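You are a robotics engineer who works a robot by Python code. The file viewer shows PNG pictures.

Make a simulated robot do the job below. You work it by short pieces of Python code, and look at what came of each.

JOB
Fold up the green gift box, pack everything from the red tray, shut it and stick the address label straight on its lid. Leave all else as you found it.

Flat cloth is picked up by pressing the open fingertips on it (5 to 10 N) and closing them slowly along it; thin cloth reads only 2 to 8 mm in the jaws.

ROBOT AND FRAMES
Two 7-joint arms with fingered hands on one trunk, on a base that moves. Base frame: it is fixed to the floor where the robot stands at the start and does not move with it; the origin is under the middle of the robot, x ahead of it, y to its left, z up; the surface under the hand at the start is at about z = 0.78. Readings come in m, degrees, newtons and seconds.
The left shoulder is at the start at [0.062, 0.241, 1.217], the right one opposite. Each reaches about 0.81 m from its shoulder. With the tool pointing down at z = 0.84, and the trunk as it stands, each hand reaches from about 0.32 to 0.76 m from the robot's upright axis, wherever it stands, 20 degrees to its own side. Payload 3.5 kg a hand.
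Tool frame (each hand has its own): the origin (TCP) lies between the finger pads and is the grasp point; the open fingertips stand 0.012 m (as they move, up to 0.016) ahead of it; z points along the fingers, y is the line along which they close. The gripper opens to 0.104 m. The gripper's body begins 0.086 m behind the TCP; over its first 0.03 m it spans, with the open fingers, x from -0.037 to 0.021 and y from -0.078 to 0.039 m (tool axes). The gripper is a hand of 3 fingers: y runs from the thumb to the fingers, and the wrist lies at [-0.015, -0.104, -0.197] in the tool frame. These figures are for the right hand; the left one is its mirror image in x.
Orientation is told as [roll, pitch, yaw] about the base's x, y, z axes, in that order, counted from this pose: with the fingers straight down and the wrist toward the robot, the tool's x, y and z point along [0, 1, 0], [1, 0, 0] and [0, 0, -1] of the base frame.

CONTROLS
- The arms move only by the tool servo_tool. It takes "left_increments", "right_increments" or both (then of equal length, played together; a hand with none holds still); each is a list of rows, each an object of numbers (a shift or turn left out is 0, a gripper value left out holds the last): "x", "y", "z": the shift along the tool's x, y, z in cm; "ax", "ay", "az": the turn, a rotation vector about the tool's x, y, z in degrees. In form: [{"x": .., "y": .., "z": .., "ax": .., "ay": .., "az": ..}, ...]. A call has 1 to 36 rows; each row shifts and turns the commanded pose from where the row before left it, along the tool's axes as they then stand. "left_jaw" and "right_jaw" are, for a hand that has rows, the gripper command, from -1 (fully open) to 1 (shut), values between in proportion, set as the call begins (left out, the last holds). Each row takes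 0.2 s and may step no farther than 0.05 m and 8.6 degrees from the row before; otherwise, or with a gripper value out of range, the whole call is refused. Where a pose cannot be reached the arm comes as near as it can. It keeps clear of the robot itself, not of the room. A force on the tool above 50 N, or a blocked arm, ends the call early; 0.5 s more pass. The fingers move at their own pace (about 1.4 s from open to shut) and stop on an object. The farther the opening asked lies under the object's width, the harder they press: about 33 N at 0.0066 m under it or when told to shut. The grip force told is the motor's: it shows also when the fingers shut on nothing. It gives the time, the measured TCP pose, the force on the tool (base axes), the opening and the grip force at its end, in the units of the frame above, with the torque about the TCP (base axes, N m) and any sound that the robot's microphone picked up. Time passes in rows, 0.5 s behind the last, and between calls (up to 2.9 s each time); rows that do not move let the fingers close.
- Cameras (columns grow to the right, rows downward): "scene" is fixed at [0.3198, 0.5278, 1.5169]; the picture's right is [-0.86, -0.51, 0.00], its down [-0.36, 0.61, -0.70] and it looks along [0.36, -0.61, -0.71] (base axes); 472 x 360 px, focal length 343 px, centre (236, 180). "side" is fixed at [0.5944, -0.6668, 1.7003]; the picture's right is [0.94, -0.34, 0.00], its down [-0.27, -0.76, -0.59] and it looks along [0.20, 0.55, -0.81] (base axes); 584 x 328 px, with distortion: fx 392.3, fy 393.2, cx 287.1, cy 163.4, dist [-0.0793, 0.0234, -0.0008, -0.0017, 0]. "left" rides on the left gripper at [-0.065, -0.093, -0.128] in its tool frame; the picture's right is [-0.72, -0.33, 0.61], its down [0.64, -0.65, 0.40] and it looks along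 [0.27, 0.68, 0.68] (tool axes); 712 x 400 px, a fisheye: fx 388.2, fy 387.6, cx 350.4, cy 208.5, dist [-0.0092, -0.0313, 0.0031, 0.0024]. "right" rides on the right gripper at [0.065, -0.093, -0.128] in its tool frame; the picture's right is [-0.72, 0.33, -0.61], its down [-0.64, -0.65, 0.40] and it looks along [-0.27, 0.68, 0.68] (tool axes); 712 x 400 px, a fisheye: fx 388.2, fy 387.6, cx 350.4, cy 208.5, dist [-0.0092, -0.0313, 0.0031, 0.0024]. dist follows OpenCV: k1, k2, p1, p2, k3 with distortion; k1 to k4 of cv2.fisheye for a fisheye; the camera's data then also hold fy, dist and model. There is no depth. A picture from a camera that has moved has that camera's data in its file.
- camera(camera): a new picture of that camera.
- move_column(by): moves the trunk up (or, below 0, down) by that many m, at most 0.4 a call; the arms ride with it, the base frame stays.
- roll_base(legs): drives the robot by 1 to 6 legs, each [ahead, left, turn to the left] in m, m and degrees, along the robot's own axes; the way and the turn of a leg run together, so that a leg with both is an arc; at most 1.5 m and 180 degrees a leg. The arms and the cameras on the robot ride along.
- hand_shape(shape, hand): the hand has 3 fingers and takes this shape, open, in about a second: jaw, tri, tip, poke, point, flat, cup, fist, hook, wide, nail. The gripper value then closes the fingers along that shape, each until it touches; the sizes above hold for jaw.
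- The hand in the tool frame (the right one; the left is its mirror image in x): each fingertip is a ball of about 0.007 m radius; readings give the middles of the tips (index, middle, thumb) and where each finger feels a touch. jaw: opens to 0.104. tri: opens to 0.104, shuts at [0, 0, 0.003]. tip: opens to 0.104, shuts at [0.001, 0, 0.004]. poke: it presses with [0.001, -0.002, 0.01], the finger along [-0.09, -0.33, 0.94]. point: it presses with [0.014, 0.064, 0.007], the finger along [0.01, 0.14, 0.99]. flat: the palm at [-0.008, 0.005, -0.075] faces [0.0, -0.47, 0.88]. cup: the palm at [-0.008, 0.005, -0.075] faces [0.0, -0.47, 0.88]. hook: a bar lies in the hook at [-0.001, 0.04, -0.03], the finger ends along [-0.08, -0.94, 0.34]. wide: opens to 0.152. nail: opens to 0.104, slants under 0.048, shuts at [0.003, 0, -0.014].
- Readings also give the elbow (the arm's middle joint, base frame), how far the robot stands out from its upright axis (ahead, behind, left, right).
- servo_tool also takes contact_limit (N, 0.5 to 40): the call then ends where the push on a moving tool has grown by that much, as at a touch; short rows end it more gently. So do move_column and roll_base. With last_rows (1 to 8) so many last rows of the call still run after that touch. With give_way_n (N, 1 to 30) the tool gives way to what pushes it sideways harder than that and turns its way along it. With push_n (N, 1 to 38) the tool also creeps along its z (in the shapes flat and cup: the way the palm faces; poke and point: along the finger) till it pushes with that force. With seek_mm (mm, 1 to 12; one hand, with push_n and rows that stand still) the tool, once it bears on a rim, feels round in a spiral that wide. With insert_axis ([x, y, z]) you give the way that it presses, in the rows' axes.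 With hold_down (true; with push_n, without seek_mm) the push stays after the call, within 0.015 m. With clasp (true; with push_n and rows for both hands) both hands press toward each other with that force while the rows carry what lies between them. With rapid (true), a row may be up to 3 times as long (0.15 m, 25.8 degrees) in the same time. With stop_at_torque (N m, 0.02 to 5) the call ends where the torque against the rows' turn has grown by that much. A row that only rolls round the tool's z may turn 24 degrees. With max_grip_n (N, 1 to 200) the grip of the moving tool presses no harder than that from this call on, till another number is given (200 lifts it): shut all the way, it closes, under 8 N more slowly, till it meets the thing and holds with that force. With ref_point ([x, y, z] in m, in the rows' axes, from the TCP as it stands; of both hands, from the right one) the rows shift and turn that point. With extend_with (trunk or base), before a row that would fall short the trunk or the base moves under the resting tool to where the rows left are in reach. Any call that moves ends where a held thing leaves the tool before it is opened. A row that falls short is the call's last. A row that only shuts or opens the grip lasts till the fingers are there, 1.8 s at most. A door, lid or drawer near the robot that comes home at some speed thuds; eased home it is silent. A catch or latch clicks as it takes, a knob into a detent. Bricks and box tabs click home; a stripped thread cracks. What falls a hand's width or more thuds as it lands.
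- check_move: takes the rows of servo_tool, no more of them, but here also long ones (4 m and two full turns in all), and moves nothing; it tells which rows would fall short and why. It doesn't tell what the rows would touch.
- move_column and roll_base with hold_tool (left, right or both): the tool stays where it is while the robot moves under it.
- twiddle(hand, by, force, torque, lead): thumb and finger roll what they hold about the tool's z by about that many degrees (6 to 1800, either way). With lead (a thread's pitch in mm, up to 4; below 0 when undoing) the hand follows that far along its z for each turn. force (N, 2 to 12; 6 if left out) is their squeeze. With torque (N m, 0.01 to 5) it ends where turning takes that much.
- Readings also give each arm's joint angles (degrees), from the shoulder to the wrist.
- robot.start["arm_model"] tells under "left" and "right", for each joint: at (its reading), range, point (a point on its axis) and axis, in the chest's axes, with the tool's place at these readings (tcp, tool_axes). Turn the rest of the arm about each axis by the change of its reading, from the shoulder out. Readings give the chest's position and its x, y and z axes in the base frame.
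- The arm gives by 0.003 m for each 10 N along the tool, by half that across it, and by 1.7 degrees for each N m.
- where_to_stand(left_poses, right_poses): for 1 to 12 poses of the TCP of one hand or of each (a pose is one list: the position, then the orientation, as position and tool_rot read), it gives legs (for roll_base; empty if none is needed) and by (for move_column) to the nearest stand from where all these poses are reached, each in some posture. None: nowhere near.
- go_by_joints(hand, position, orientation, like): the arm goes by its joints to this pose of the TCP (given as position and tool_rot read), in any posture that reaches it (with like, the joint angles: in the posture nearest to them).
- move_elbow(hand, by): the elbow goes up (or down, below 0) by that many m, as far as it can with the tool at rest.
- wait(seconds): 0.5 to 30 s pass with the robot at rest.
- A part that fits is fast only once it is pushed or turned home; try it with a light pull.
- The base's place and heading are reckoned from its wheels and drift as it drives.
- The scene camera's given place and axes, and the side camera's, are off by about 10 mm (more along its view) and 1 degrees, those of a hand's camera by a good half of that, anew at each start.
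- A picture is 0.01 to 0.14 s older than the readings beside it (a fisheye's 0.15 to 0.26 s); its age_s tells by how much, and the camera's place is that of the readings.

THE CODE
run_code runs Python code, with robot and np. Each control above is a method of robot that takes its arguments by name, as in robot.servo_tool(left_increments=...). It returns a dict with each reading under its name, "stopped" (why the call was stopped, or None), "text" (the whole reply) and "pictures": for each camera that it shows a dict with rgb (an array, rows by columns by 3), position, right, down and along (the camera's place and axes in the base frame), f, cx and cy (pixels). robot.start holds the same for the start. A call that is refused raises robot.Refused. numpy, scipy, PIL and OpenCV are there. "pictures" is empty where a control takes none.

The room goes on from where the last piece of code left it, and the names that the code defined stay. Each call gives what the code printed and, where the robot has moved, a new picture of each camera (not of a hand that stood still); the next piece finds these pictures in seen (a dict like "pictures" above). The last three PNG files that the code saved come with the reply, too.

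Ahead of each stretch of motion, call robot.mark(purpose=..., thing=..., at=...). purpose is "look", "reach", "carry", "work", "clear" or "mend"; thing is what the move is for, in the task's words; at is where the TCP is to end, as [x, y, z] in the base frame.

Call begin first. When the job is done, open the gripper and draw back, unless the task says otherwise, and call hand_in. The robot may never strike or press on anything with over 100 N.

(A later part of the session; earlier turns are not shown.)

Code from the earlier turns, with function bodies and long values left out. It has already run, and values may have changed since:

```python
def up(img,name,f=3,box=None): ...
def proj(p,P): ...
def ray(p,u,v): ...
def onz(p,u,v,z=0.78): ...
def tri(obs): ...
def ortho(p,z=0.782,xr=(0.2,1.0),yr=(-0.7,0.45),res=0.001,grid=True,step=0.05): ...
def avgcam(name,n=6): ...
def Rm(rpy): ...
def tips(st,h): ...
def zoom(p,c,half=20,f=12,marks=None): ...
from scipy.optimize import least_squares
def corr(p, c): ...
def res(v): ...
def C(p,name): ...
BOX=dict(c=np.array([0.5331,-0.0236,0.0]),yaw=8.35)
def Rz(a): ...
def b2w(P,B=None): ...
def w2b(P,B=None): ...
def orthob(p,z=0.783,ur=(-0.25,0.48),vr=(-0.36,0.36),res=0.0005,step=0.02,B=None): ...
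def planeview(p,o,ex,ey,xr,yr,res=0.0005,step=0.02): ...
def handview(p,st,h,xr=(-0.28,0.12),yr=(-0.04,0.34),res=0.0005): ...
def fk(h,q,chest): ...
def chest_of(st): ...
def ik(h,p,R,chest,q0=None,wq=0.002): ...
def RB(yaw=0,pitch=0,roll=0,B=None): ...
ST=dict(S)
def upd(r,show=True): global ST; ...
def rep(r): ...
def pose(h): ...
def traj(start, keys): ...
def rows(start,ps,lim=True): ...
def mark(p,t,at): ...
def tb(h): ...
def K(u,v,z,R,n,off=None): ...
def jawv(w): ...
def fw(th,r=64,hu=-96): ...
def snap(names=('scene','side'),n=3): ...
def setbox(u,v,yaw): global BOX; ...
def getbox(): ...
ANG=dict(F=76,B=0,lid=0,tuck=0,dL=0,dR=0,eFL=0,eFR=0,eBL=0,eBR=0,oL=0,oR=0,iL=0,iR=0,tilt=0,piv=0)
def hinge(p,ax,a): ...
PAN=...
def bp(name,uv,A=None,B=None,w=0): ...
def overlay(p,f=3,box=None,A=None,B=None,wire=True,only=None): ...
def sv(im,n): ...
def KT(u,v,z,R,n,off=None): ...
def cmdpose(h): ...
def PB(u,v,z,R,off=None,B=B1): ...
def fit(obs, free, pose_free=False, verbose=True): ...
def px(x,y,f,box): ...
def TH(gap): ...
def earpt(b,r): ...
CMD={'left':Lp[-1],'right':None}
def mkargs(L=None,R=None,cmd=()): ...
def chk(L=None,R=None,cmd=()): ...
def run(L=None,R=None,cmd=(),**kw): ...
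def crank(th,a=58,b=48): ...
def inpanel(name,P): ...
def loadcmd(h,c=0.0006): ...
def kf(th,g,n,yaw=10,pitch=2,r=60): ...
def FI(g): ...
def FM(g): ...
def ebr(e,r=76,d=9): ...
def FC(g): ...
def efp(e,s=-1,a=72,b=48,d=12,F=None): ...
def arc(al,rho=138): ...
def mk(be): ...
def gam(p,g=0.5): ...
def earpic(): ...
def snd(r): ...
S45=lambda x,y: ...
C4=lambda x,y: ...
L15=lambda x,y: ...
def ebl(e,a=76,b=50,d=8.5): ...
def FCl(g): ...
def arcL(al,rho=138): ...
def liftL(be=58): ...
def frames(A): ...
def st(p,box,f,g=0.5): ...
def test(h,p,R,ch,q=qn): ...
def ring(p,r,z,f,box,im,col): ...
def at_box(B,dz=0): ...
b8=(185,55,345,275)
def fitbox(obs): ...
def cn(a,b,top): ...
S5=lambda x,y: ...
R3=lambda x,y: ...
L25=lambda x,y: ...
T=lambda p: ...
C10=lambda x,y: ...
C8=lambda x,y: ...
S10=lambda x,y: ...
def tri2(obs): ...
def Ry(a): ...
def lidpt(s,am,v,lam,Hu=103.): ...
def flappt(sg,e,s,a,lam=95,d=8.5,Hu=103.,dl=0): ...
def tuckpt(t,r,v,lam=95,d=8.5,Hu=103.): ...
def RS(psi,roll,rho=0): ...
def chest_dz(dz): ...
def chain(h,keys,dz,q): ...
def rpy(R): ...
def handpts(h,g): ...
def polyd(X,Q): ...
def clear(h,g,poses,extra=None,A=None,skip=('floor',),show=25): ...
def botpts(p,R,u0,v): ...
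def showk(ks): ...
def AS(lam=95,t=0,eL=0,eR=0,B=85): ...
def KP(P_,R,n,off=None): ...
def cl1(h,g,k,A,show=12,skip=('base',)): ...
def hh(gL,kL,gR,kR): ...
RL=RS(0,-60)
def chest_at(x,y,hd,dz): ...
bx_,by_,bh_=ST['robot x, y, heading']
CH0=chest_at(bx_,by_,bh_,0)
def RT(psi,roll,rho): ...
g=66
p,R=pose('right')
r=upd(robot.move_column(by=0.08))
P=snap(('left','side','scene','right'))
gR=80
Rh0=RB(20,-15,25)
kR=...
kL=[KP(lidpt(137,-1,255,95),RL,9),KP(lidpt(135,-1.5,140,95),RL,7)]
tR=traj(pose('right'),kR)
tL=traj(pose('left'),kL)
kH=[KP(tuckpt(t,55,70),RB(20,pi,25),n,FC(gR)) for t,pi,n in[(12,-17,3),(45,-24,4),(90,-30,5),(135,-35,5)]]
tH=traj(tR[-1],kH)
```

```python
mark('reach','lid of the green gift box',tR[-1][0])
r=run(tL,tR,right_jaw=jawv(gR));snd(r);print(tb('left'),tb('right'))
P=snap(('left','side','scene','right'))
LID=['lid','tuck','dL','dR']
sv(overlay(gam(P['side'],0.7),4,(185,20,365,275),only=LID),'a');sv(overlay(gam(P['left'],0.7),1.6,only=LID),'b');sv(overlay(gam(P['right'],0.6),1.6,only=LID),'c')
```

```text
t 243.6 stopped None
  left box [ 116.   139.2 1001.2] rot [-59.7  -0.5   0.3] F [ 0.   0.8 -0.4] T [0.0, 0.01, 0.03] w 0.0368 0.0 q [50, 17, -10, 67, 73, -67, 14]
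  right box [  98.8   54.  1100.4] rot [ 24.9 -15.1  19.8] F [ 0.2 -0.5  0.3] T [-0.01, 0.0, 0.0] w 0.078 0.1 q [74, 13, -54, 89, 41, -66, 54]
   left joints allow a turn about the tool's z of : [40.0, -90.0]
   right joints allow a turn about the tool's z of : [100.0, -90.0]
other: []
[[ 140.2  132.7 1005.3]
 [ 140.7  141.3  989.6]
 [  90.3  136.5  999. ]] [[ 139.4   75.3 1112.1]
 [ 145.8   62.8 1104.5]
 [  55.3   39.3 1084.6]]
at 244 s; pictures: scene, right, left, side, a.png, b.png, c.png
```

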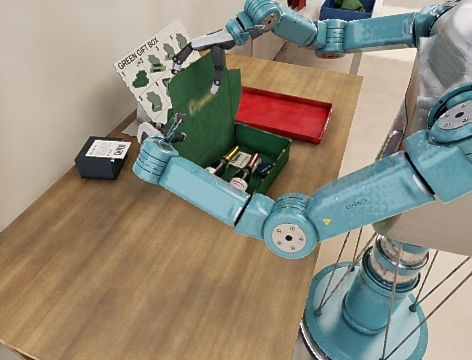

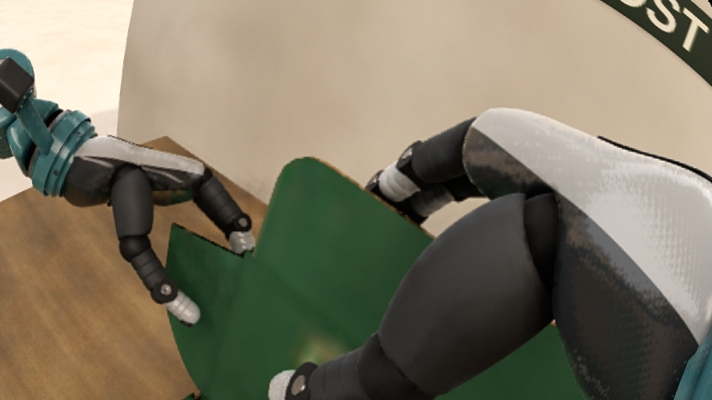

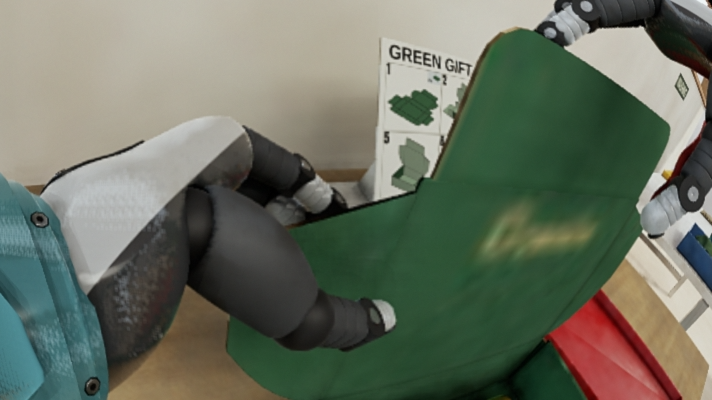

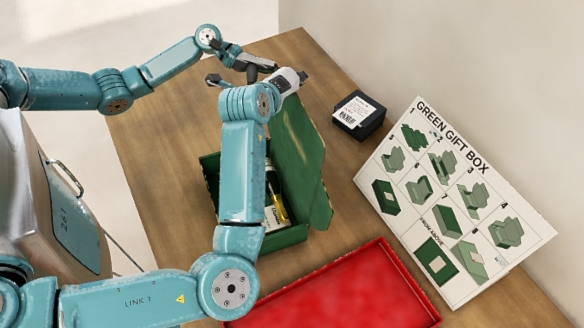

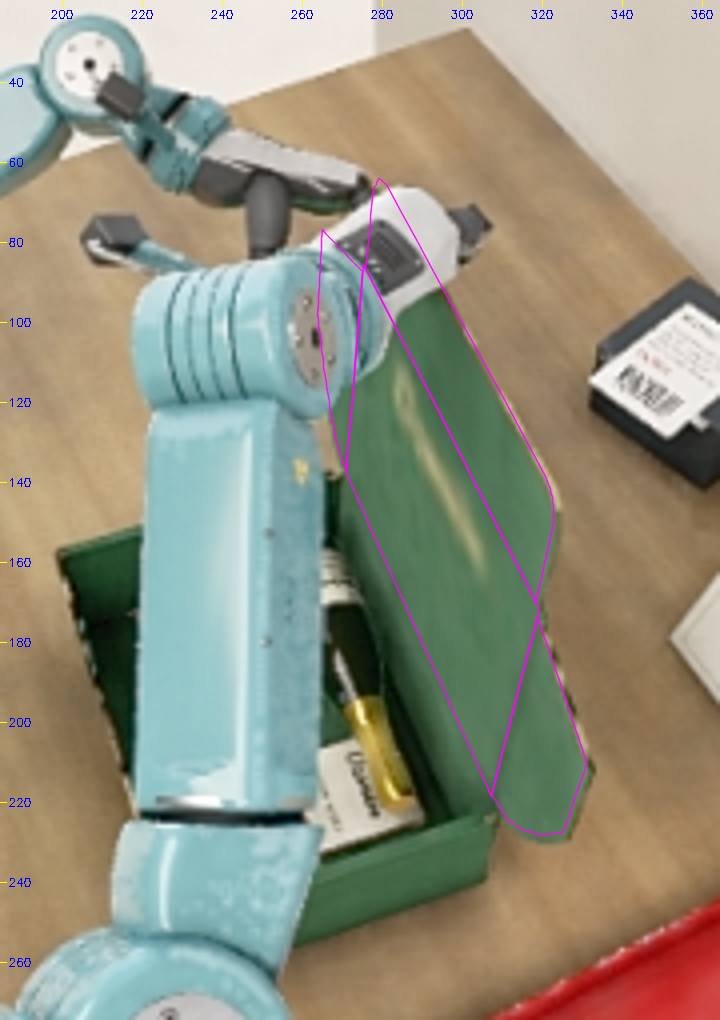

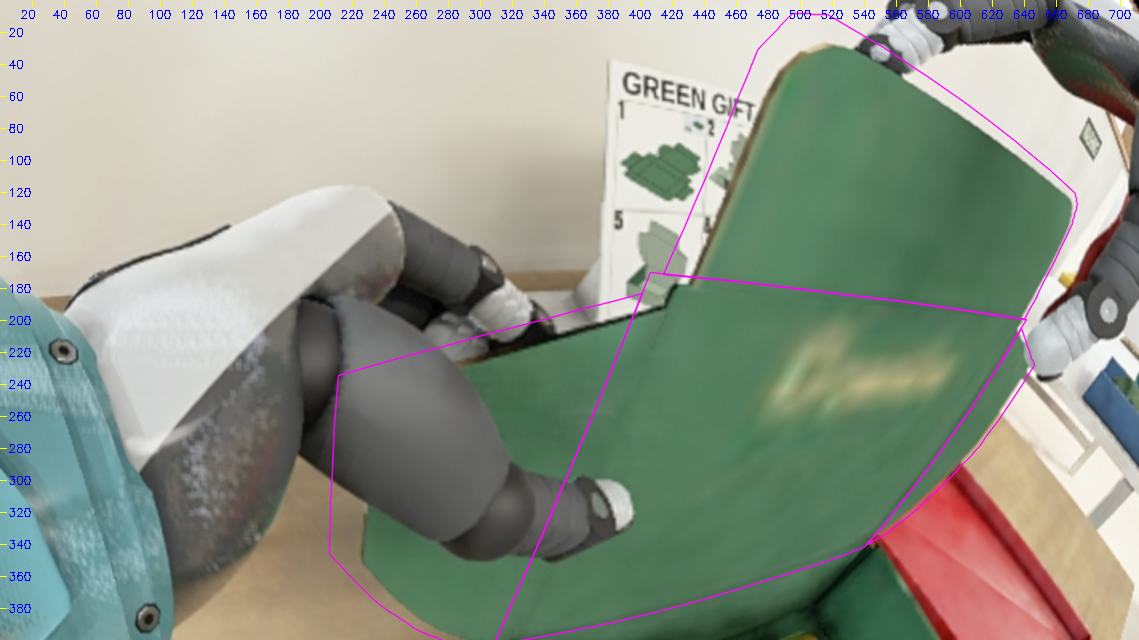

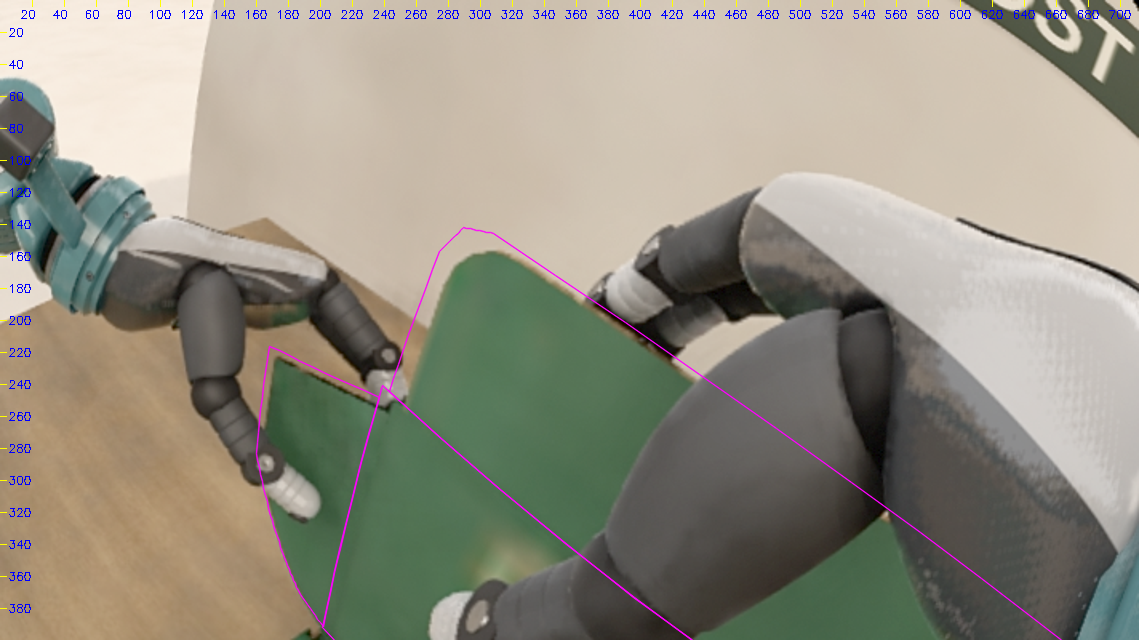

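```python
def tri3(obs):
    s=least_squares(lambda X:np.concatenate([proj(p,X[None])[0]-uv for p,uv in obs]),b2w([0.1,0.1,1.0]));return (w2b(s.x)*1000).round(1),s.fun.round(1)
f=1.6;bx=(0,0,712,400)
print('junction',tri3([(P['left'],px(667,308,f,bx)),(P['right'],px(389,410,f,bx))]),lidpt(182,0,133,95))
print('tuck root',tri3([(P['left'],px(692,283,f,bx)),(P['right'],px(409,401,f,bx))]),lidpt(188,0,129,95))
print('flap corner',tri3([(P['side'],px(323,205,4,(185,20,365,275))),(P['right'],px(273,357,f,bx))]),lidpt(155,0,206,95))
tl_=tips(ST,'left');print('left tips in right cam',(proj(P['right'],tl_)+.5)*1.6, 'right tips in left cam',(proj(P['left'],tips(ST,'right'))+.5)*1.6)
print(Rm([0,0,0])@np.eye(3), P['left']['position'], pose('left')[0]+pose('left')[1]@[-.065,-.093,-.128])
```

```text
junction (array([ 117.3,  125.5, 1047.1]), array([-0.4, -2.1, -1.5,  2.7])) [ 118.86234518  133.         1048.00743505]
tuck root (array([ 119.9,  119.5, 1054.4]), array([-0.6, -3.2, -2.1,  4. ])) [ 119.38527964  129.         1053.98460324]
flap corner (array([ 118. ,  204. , 1018.4]), array([ 0.4,  7.6, -0.3, -2.2])) [ 116.50914013  206.         1021.1101782 ]
left tips in right cam [[399.59614425 450.83050306]
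 [382.94259241 460.84292101]
 [306.07273067 502.92534838]] right tips in left cam [[ 846.76520732   99.12691245]
 [ 847.64769192  121.90279676]
 [1043.38956549  355.75021847]]
[[ 0.  1.  0.]
 [ 1.  0.  0.]
 [ 0.  0. -1.]] [0.70173877 0.08603506 1.1239613 ] [0.71250776 0.08076553 1.12108408]
at 244 s; pictures: none, as the robot has not moved
```

```python
BOX=dict(c=b2w([0.001,-0.0055,0]),yaw=BOX['yaw']);print(getbox())
kS=KP(lidpt(135,0,137,95),RL,3)
tL=traj(pose('left'),[kS])
kH=[KP(tuckpt(0,55,70,d=14),Rh0,3,FC(gR))]+[KP(tuckpt(t,55,70),RB(20,pi,25),n,FC(gR)) for t,pi,n in[(12,-17,3),(45,-24,4),(90,-30,5)]]
tH=traj(pose('right'),kH)
mark('work','tuck of the green gift box',tH[-1][0])
r=run(tL,tH,left_jaw=jawv(7));snd(r);print(tb('left'),tb('right'))
P=snap(('left','side','scene','right'))
A=AS(t=90)
sv(overlay(gam(P['scene'],0.7),4,(125,0,345,230),A=A,only=LID),'a');sv(overlay(gam(P['left'],0.7),1.6,A=A,only=LID),'b');sv(overlay(gam(P['right'],0.6),1.6,A=A,only=LID),'c')
```

```text
[ 141.73456446 -139.88524659   -7.9       ]
t 246.4 stopped stopped in row 12 (left hand): the held thing left the tool; the commanded pose is now the measured one
  left box [ 111.1  138.2 1001.8] rot [-60.1  -0.1  -0.4] F [-5.8  0.4  1.1] T [-0.01, 0.05, -0.05] w 0.0065 0.0 q [49, 16, -10, 68, 73, -67, 15]
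  right box [  50.3   55.2 1089. ] rot [ 25.3 -24.9  19.7] F [ 4.3  1.5 -0.1] T [-0.02, 0.11, -0.04] w 0.0793 0.1 q [64, 18, -55, 108, 25, -65, 62]
   left_touch : [None, None, [-0.0013, -0.0125, 0.0043]]
   right_touch : [[0.0085, 0.0394, 0.005], None, None]
   left joints allow a turn about the tool's z of : [40.0, -90.0]
   right joints allow a turn about the tool's z of : [140.0, -40.0]
   stopped in row 12 (left hand) : the held thing left the tool; the commanded pose is now the measured one
other: ['stopped in row 12 (left hand): the held thing left the tool; the commanded pose is now the measured one']
[[ 121.2  132.4 1005. ]
 [ 121.1  139.9  990.8]
 [  92.6  134.3  999.9]] [[  87.3   76.7 1106.1]
 [  95.9   63.5 1101.1]
 [   9.9   41.9 1065.6]]
at 246 s; pictures: scene, right, left, side, a.png, b.png, c.png
```

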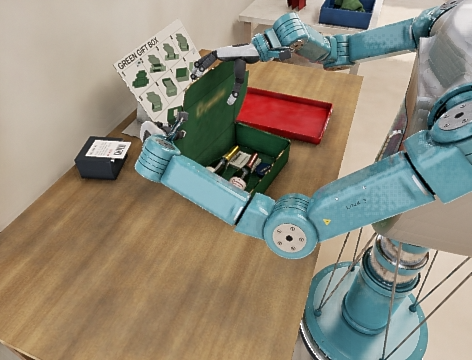

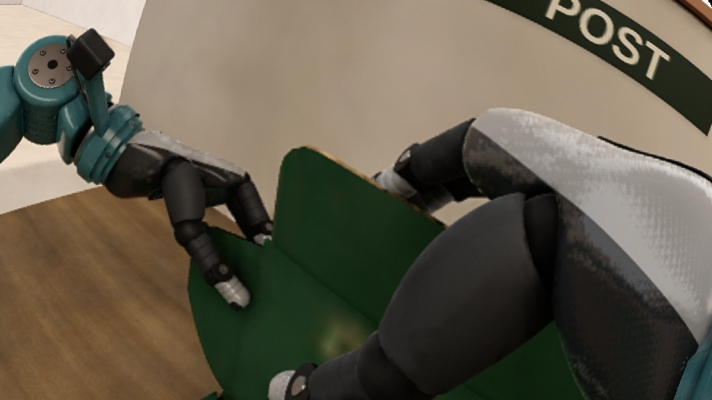

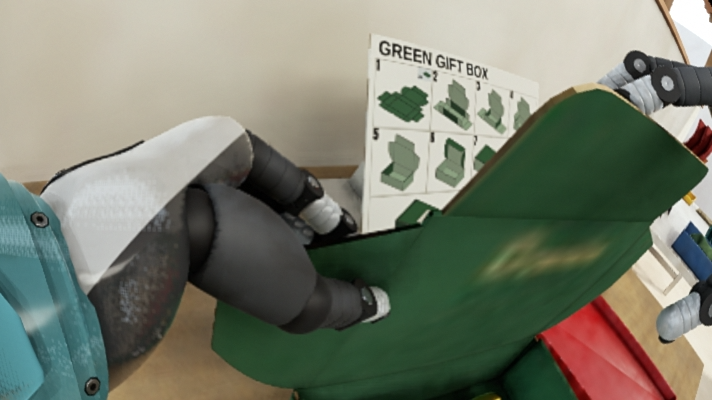

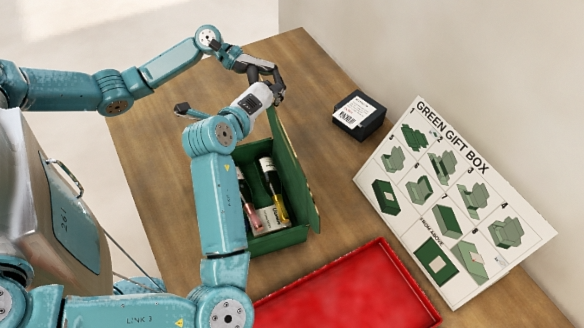

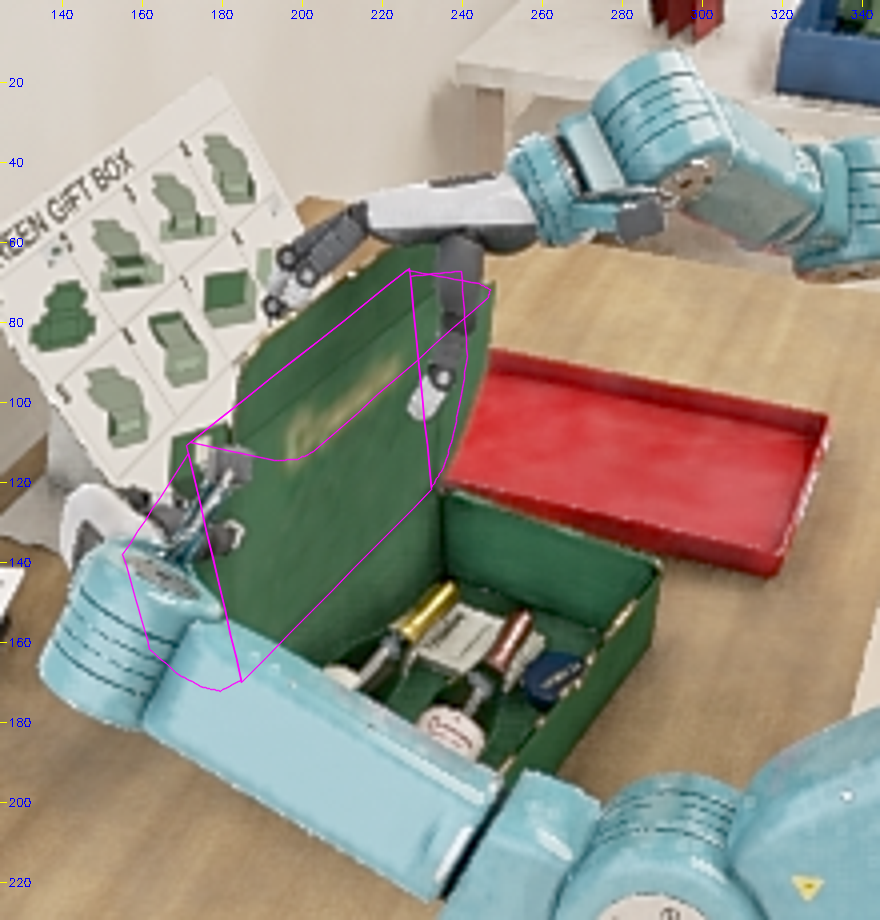

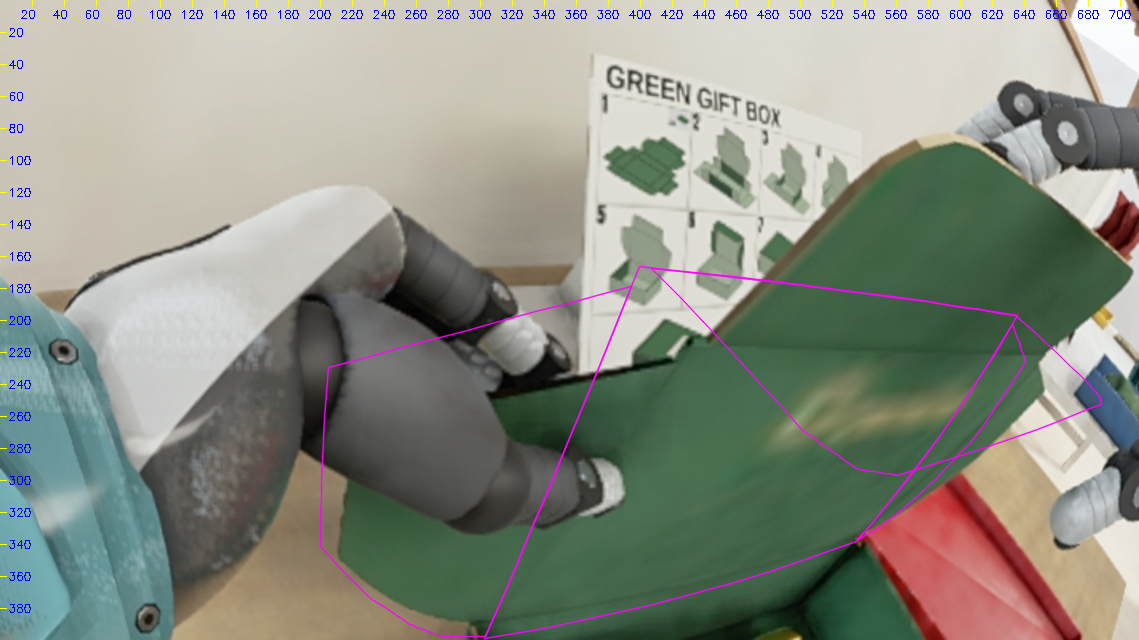

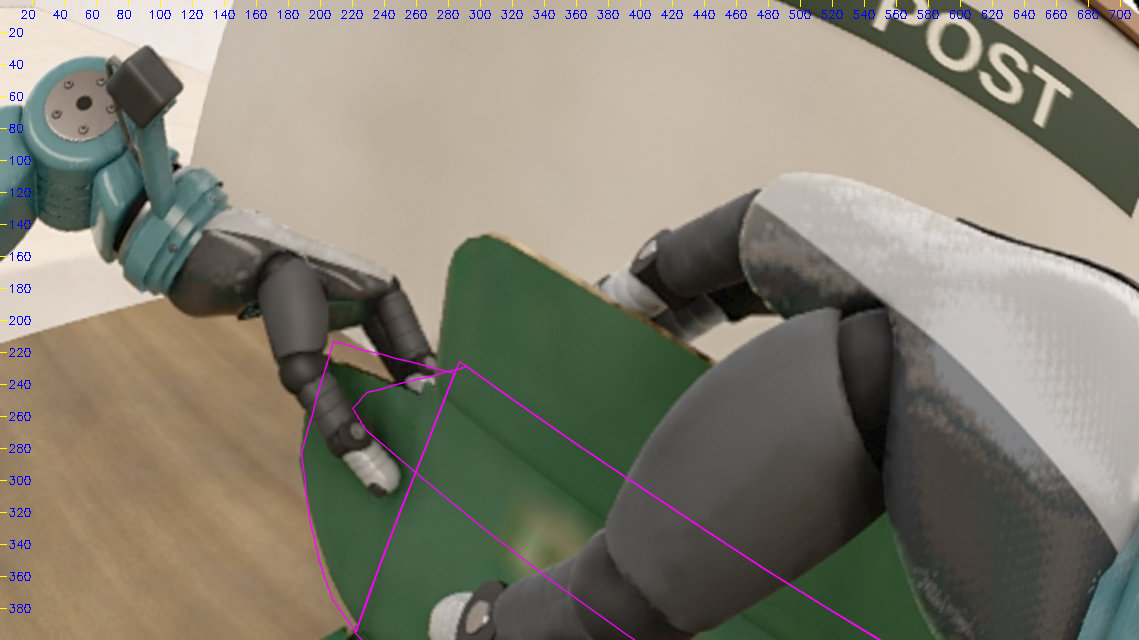

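```python
kS=KP(lidpt(135,-2,137,95),RL,3)
tL=traj(pose('left'),[kS])
kH=[KP(tuckpt(t,53,70,lam,8.5,Hu),RB(20,pi,25),n,FC(gR)) for t,pi,n,lam,Hu in[(50,-27,4,90,103),(90,-30,5,92,103)]]
tH=traj(pose('right'),kH)
r=run(tL,tH,left_jaw=jawv(14));snd(r);print(tb('left'),tb('right'))
P=snap(('left','side','scene','right'))
A=AS(92,t=90)
sv(overlay(gam(P['scene'],0.7),4,(125,0,345,230),A=A,only=LID),'a');sv(overlay(gam(P['left'],0.7),1.6,A=A,only=LID),'b');sv(overlay(gam(P['right'],0.6),1.6,A=A,only=LID),'c')
```

```text
t 248.7 stopped None
  left box [117.6 135.9 998.6] rot [-59.9   0.2  -0.2] F [-2.9  0.6 -3.9] T [-0.04, -0.02, -0.01] w 0.0128 0.0 q [50, 16, -10, 66, 73, -67, 14]
  right box [  15.8   54.3 1049.2] rot [ 25.3 -30.3  19.8] F [2.8 0.9 5.2] T [0.09, -0.16, -0.03] w 0.0781 0.2 q [54, 20, -58, 115, 10, -61, 66]
   left_touch : [None, None, [-0.0025, -0.0067, 0.0032]]
   right_touch : [[0.0081, 0.0423, 0.0063], None, None]
   left joints allow a turn about the tool's z of : [40.0, -90.0]
   right joints allow a turn about the tool's z of : [80.0, -50.0]
other: []
[[ 131.5  129.1 1001.7]
 [ 132.   137.4  986.6]
 [ 105.1  134.7  996.9]] [[  51.    74.1 1071. ]
 [  60.2   62.2 1065.5]
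 [ -22.3   41.7 1021.9]]
at 249 s; pictures: scene, right, left, side, a.png, b.png, c.png
```

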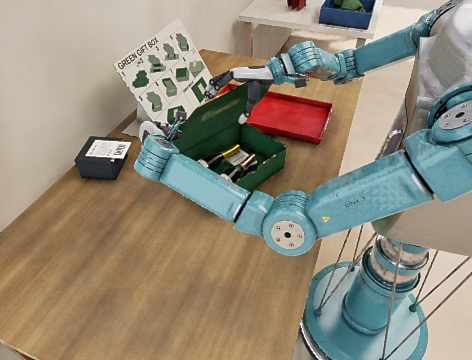

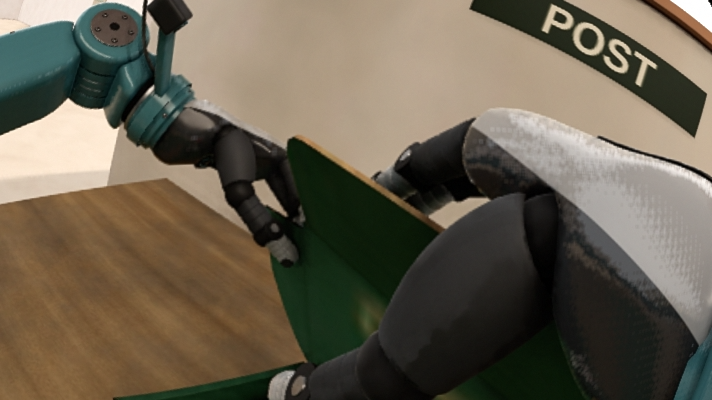

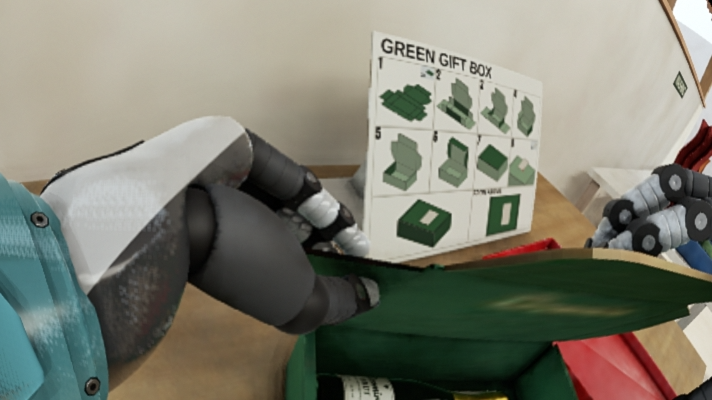

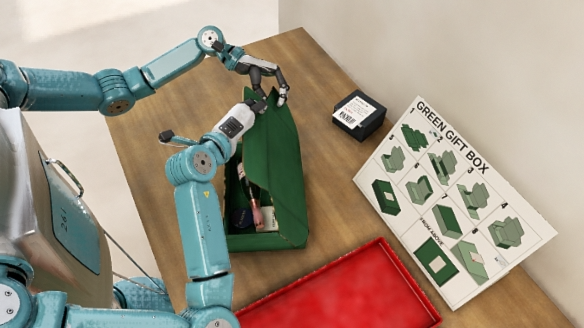

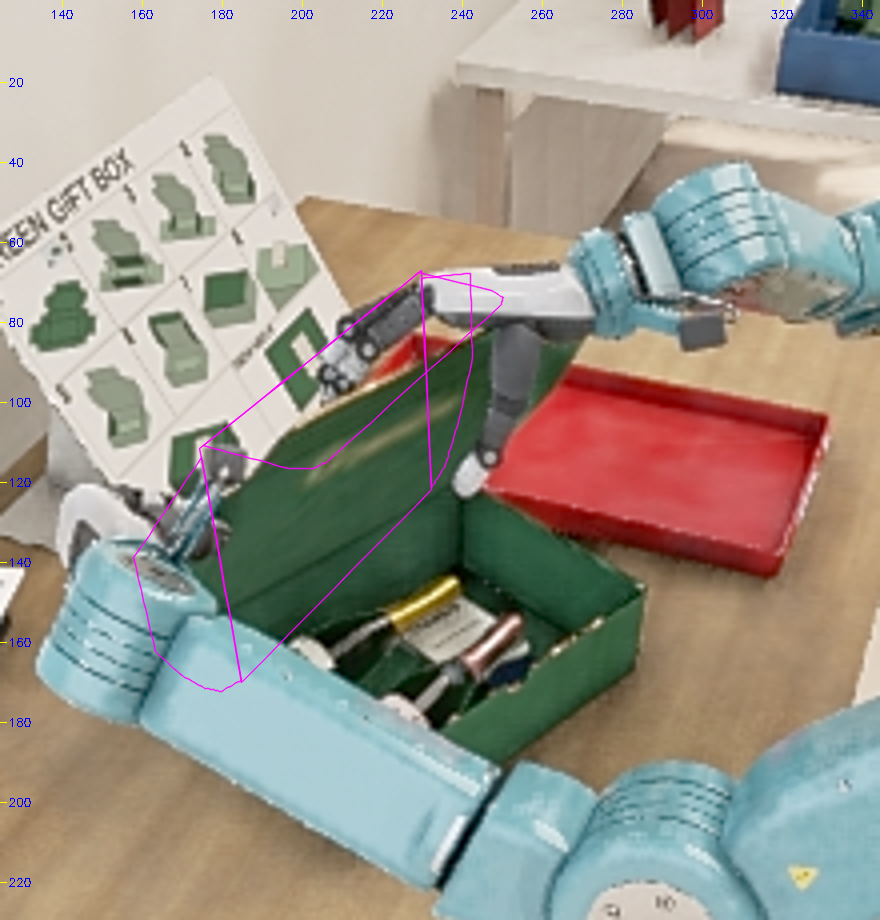

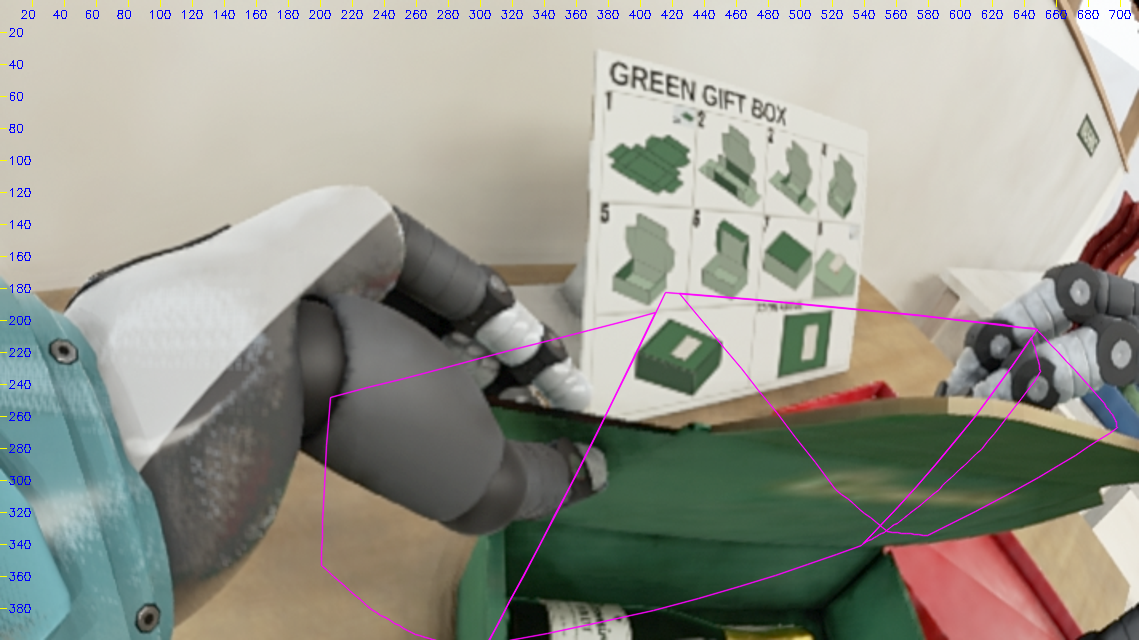

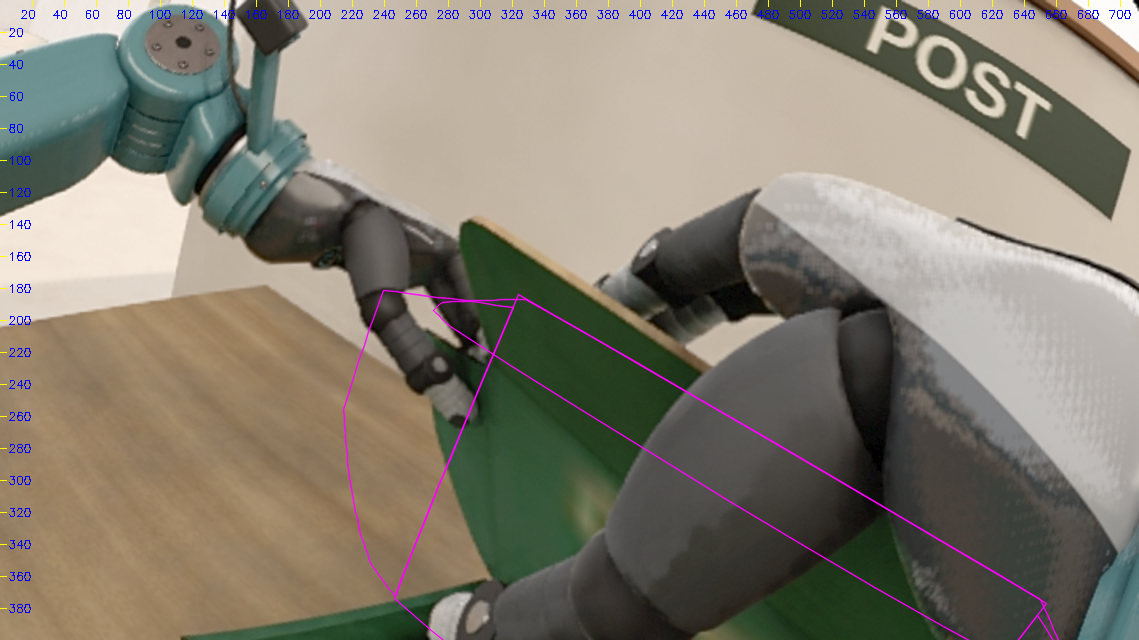

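```python
sv(overlay(gam(P['side'],0.7),6,(200,60,350,270),wire=False),'a');sv(overlay(gam(P['scene'],0.7),6,(150,50,320,230),wire=False),'b')
```

```text
at 249 s; pictures: a.png, b.png
```

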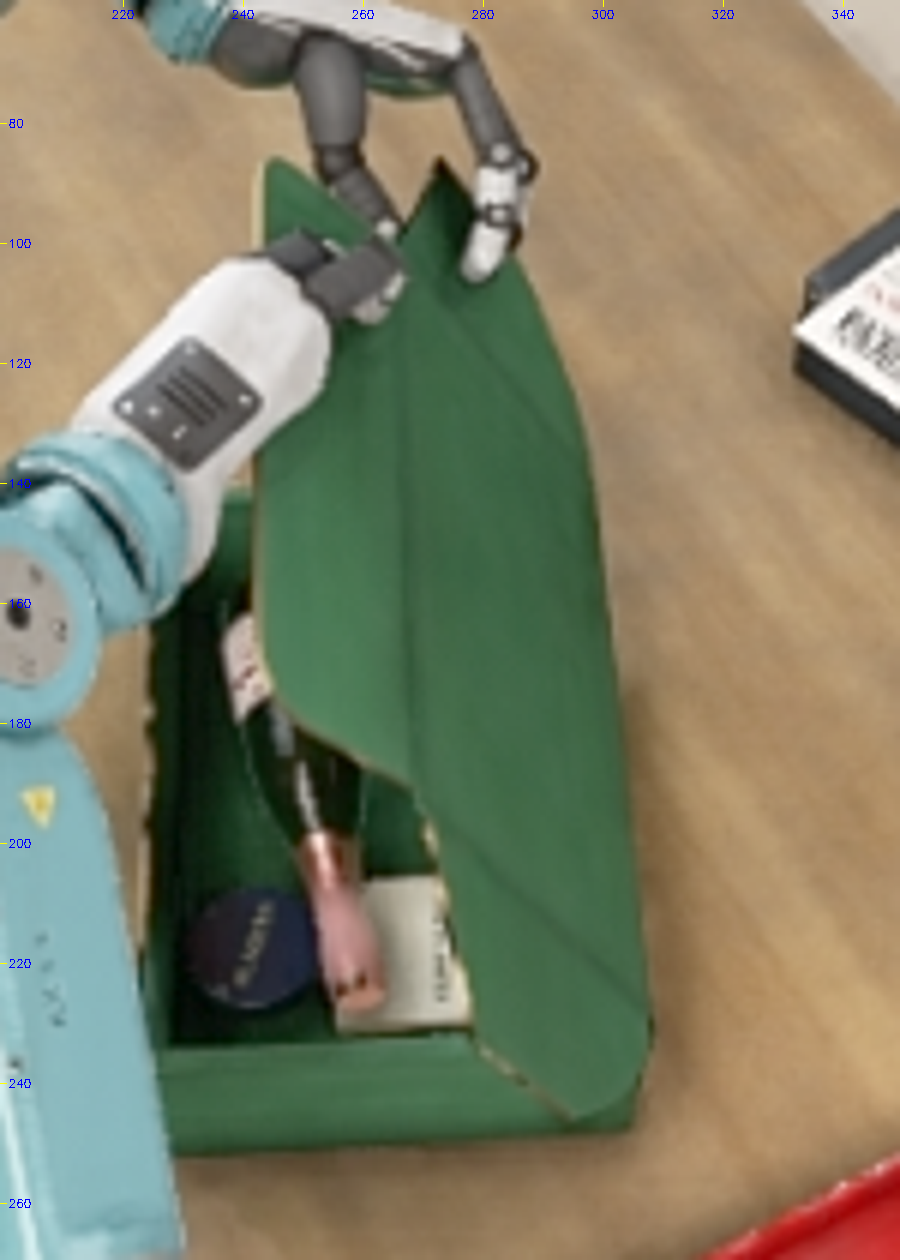

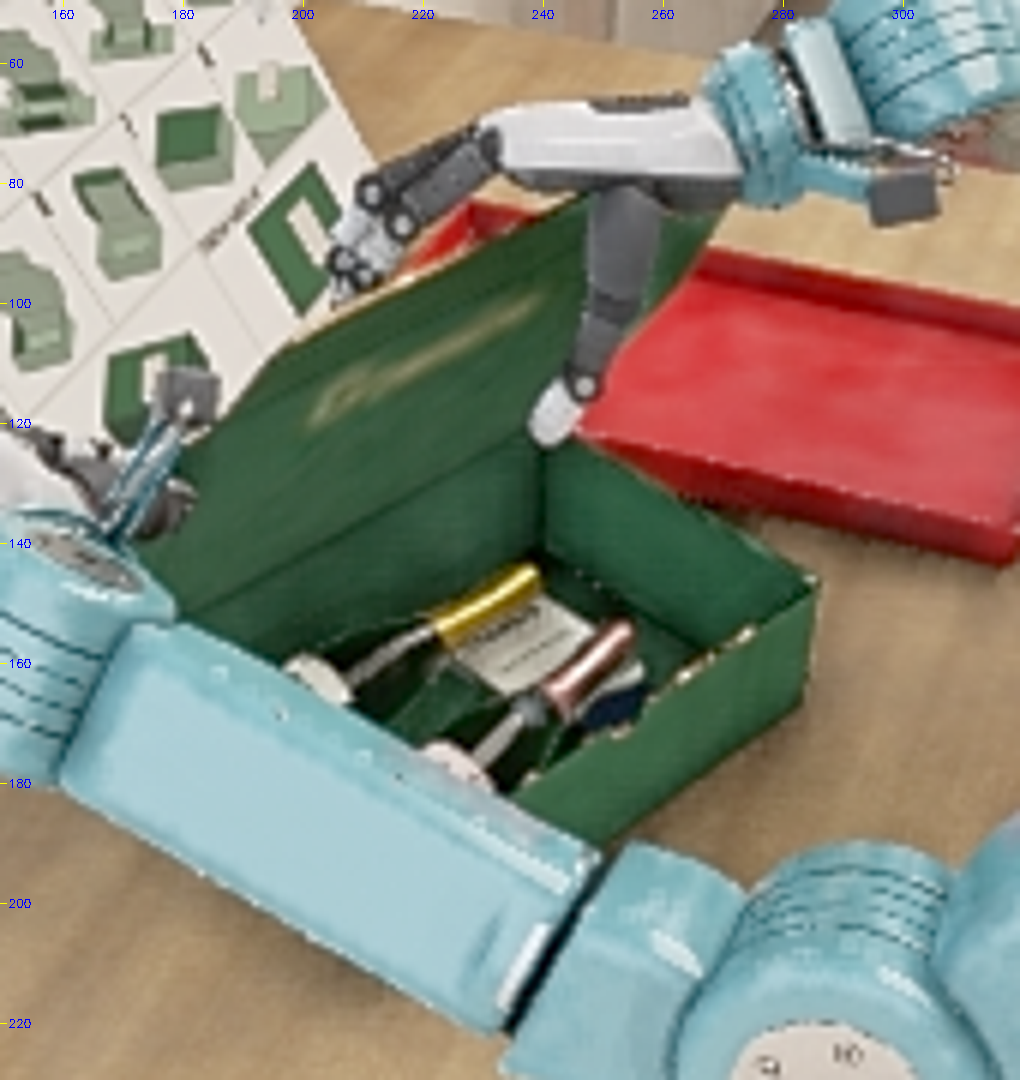

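```python
BOX1=BOX
s_=lambda x,y:px(x,y,6,(200,60));c_=lambda x,y:px(x,y,6,(150,50))
sd,sc=P['side'],P['scene']
g_=fitbox([(sd,cn(1,-1,0),s_(633,1131)),(sc,cn(-1,-1,1),c_(818,577)),(sc,cn(-1,-1,0),c_(804,703)),(sc,(94.6,-136,784),c_(541,553))])
setbox(*g_)
obs=[(sd,'dR',(336,-206),s_(572,1119)),(sd,'dL',(336,206),s_(440,157)),(sd,'lid',(369,-133),s_(413,786)),(sd,'lid',(369,133),s_(398,243)),(sd,'tuck',(442,121),s_(270,160)),(sd,'tuck',(442,-121),s_(275,695)),(sd,'lid',(181,-133),s_(650,1018))]
print(PAN['dR']);fit(obs,['lid','tuck','dL','dR','B'])
sv(overlay(gam(P['side'],0.7),5,(200,60,350,270)),'a');sv(overlay(gam(P['left'],0.7),1.6),'b');sv(overlay(gam(P['right'],0.6),1.6),'c')
print(tb('left'),tb('right'))
```

```text
[ 177.7 -139.1  -24.7] [-0.1, -0.2, 0.4, 0.3, 0.0, 0.2, -0.4, -1.0]
[(183, -133), (190, -155), (205, -170), (230, -188), (264, -206), (336, -206), (363, -133)]
{'lid': 42.5, 'tuck': 12.0, 'dL': -0.8, 'dR': -9.6, 'B': 77.5} [ 177.7 -139.1  -24.7] res [-7.8, -15.7, 0.4, 0.9, 3.1, 3.0, 1.2, -0.9, 0.4, 0.5, -0.5, -0.8, 5.3, -1.4]
[[  56.3  145.7 1001.7]
 [  54.3  153.9  986.6]
 [  29.4  143.5  996.9]] [[  -5.    69.9 1071. ]
 [   7.3   61.1 1065.5]
 [ -65.8   17.7 1021.9]]
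at 249 s; pictures: a.png, b.png, c.png
```

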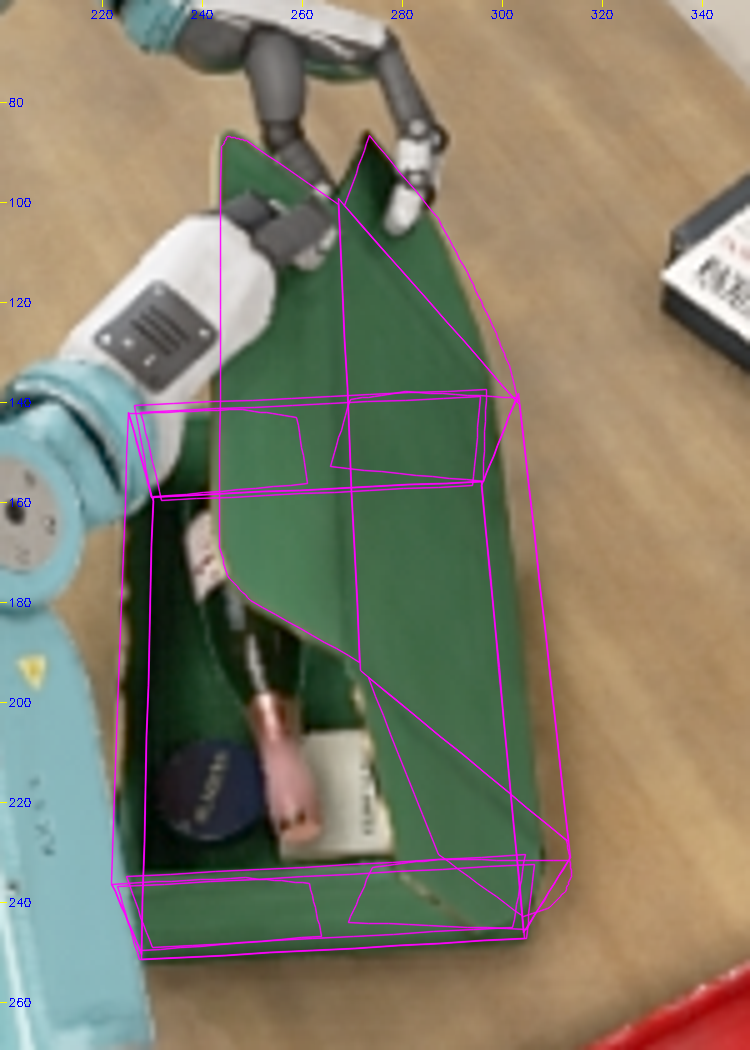

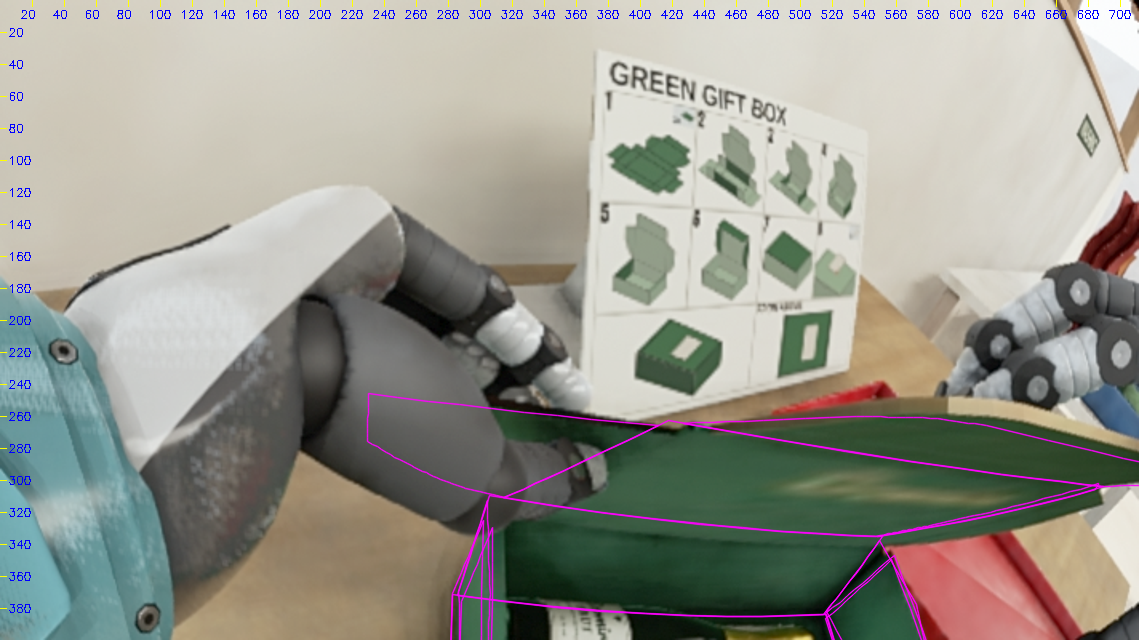

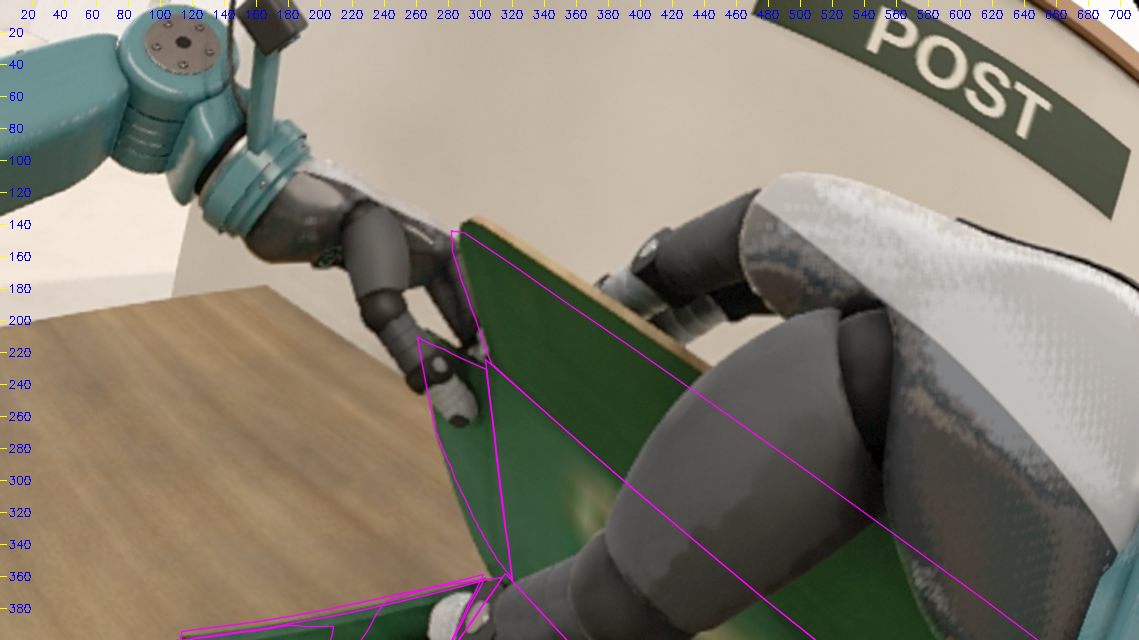

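```python
h_=lambda x,y:px(x,y,1.6,(0,0))
obs=[(sd,'dR',(336,-206),s_(478,1043)),(sd,'dR',(264,-206),s_(572,1119)),(sd,'dL',(336,206),s_(440,157)),(sd,'lid',(369,-133),s_(413,786)),(sd,'lid',(369,133),s_(398,243)),(sd,'tuck',(442,121),s_(270,160)),(sd,'tuck',(442,-121),s_(275,695)),(sd,'lid',(181,-133),s_(650,1018)),(P['left'],'lid',(369,129),h_(705,430)),(P['right'],'tuck',(442,121),h_(468,222)),(sc,'lid',(181,-133),c_(541,428))]
fit(obs,['lid','tuck','dL','dR','B']);print('lam',180-ANG['B']-ANG['lid'])
sv(overlay(gam(P['side'],0.7),5,(200,60,350,270)),'a');sv(overlay(gam(P['left'],0.7),1.6),'b');sv(overlay(gam(P['right'],0.6),1.6),'c')
for h in('left','right'): print(h,(w2b(pose(h)[0])*1000).round(1),np.round(rpy(Rz(-BOX['yaw'])@pose(h)[1])),np.array(ST[h+'_contact_force'])@Rz(BOX['yaw']))
print('shoulders',[(w2b(fk(h,ST[h+'_joint angles'],chest_of(ST))[2][1])*1000).round() for h in('left','right')])
```

```text
{'lid': 36.9, 'tuck': 7.2, 'dL': -3.9, 'dR': 1.9, 'B': 82.2} [ 177.7 -139.1  -24.7] res [-1.0, -1.0, 0.4, -1.2, -0.1, -0.3, 0.9, 2.4, -0.6, -1.6, 0.7, -1.9, -0.2, -3.0, 2.4, -1.5, -8.8, -1.1, -4.0, -6.9, -3.6, -1.6]
lam 60.9
left [ 41.  148.3 998.6] [-60.   0.  17.] [-2.95170797 -0.23962484 -3.9       ]
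right [ -32.9   40.8 1049.2] [ 25. -30.  37.] [2.43397444 1.65099013 5.2       ]
shoulders [array([-535.,   21., 1218.]), array([-337., -418., 1218.])]
at 249 s; pictures: a.png, b.png, c.png
```

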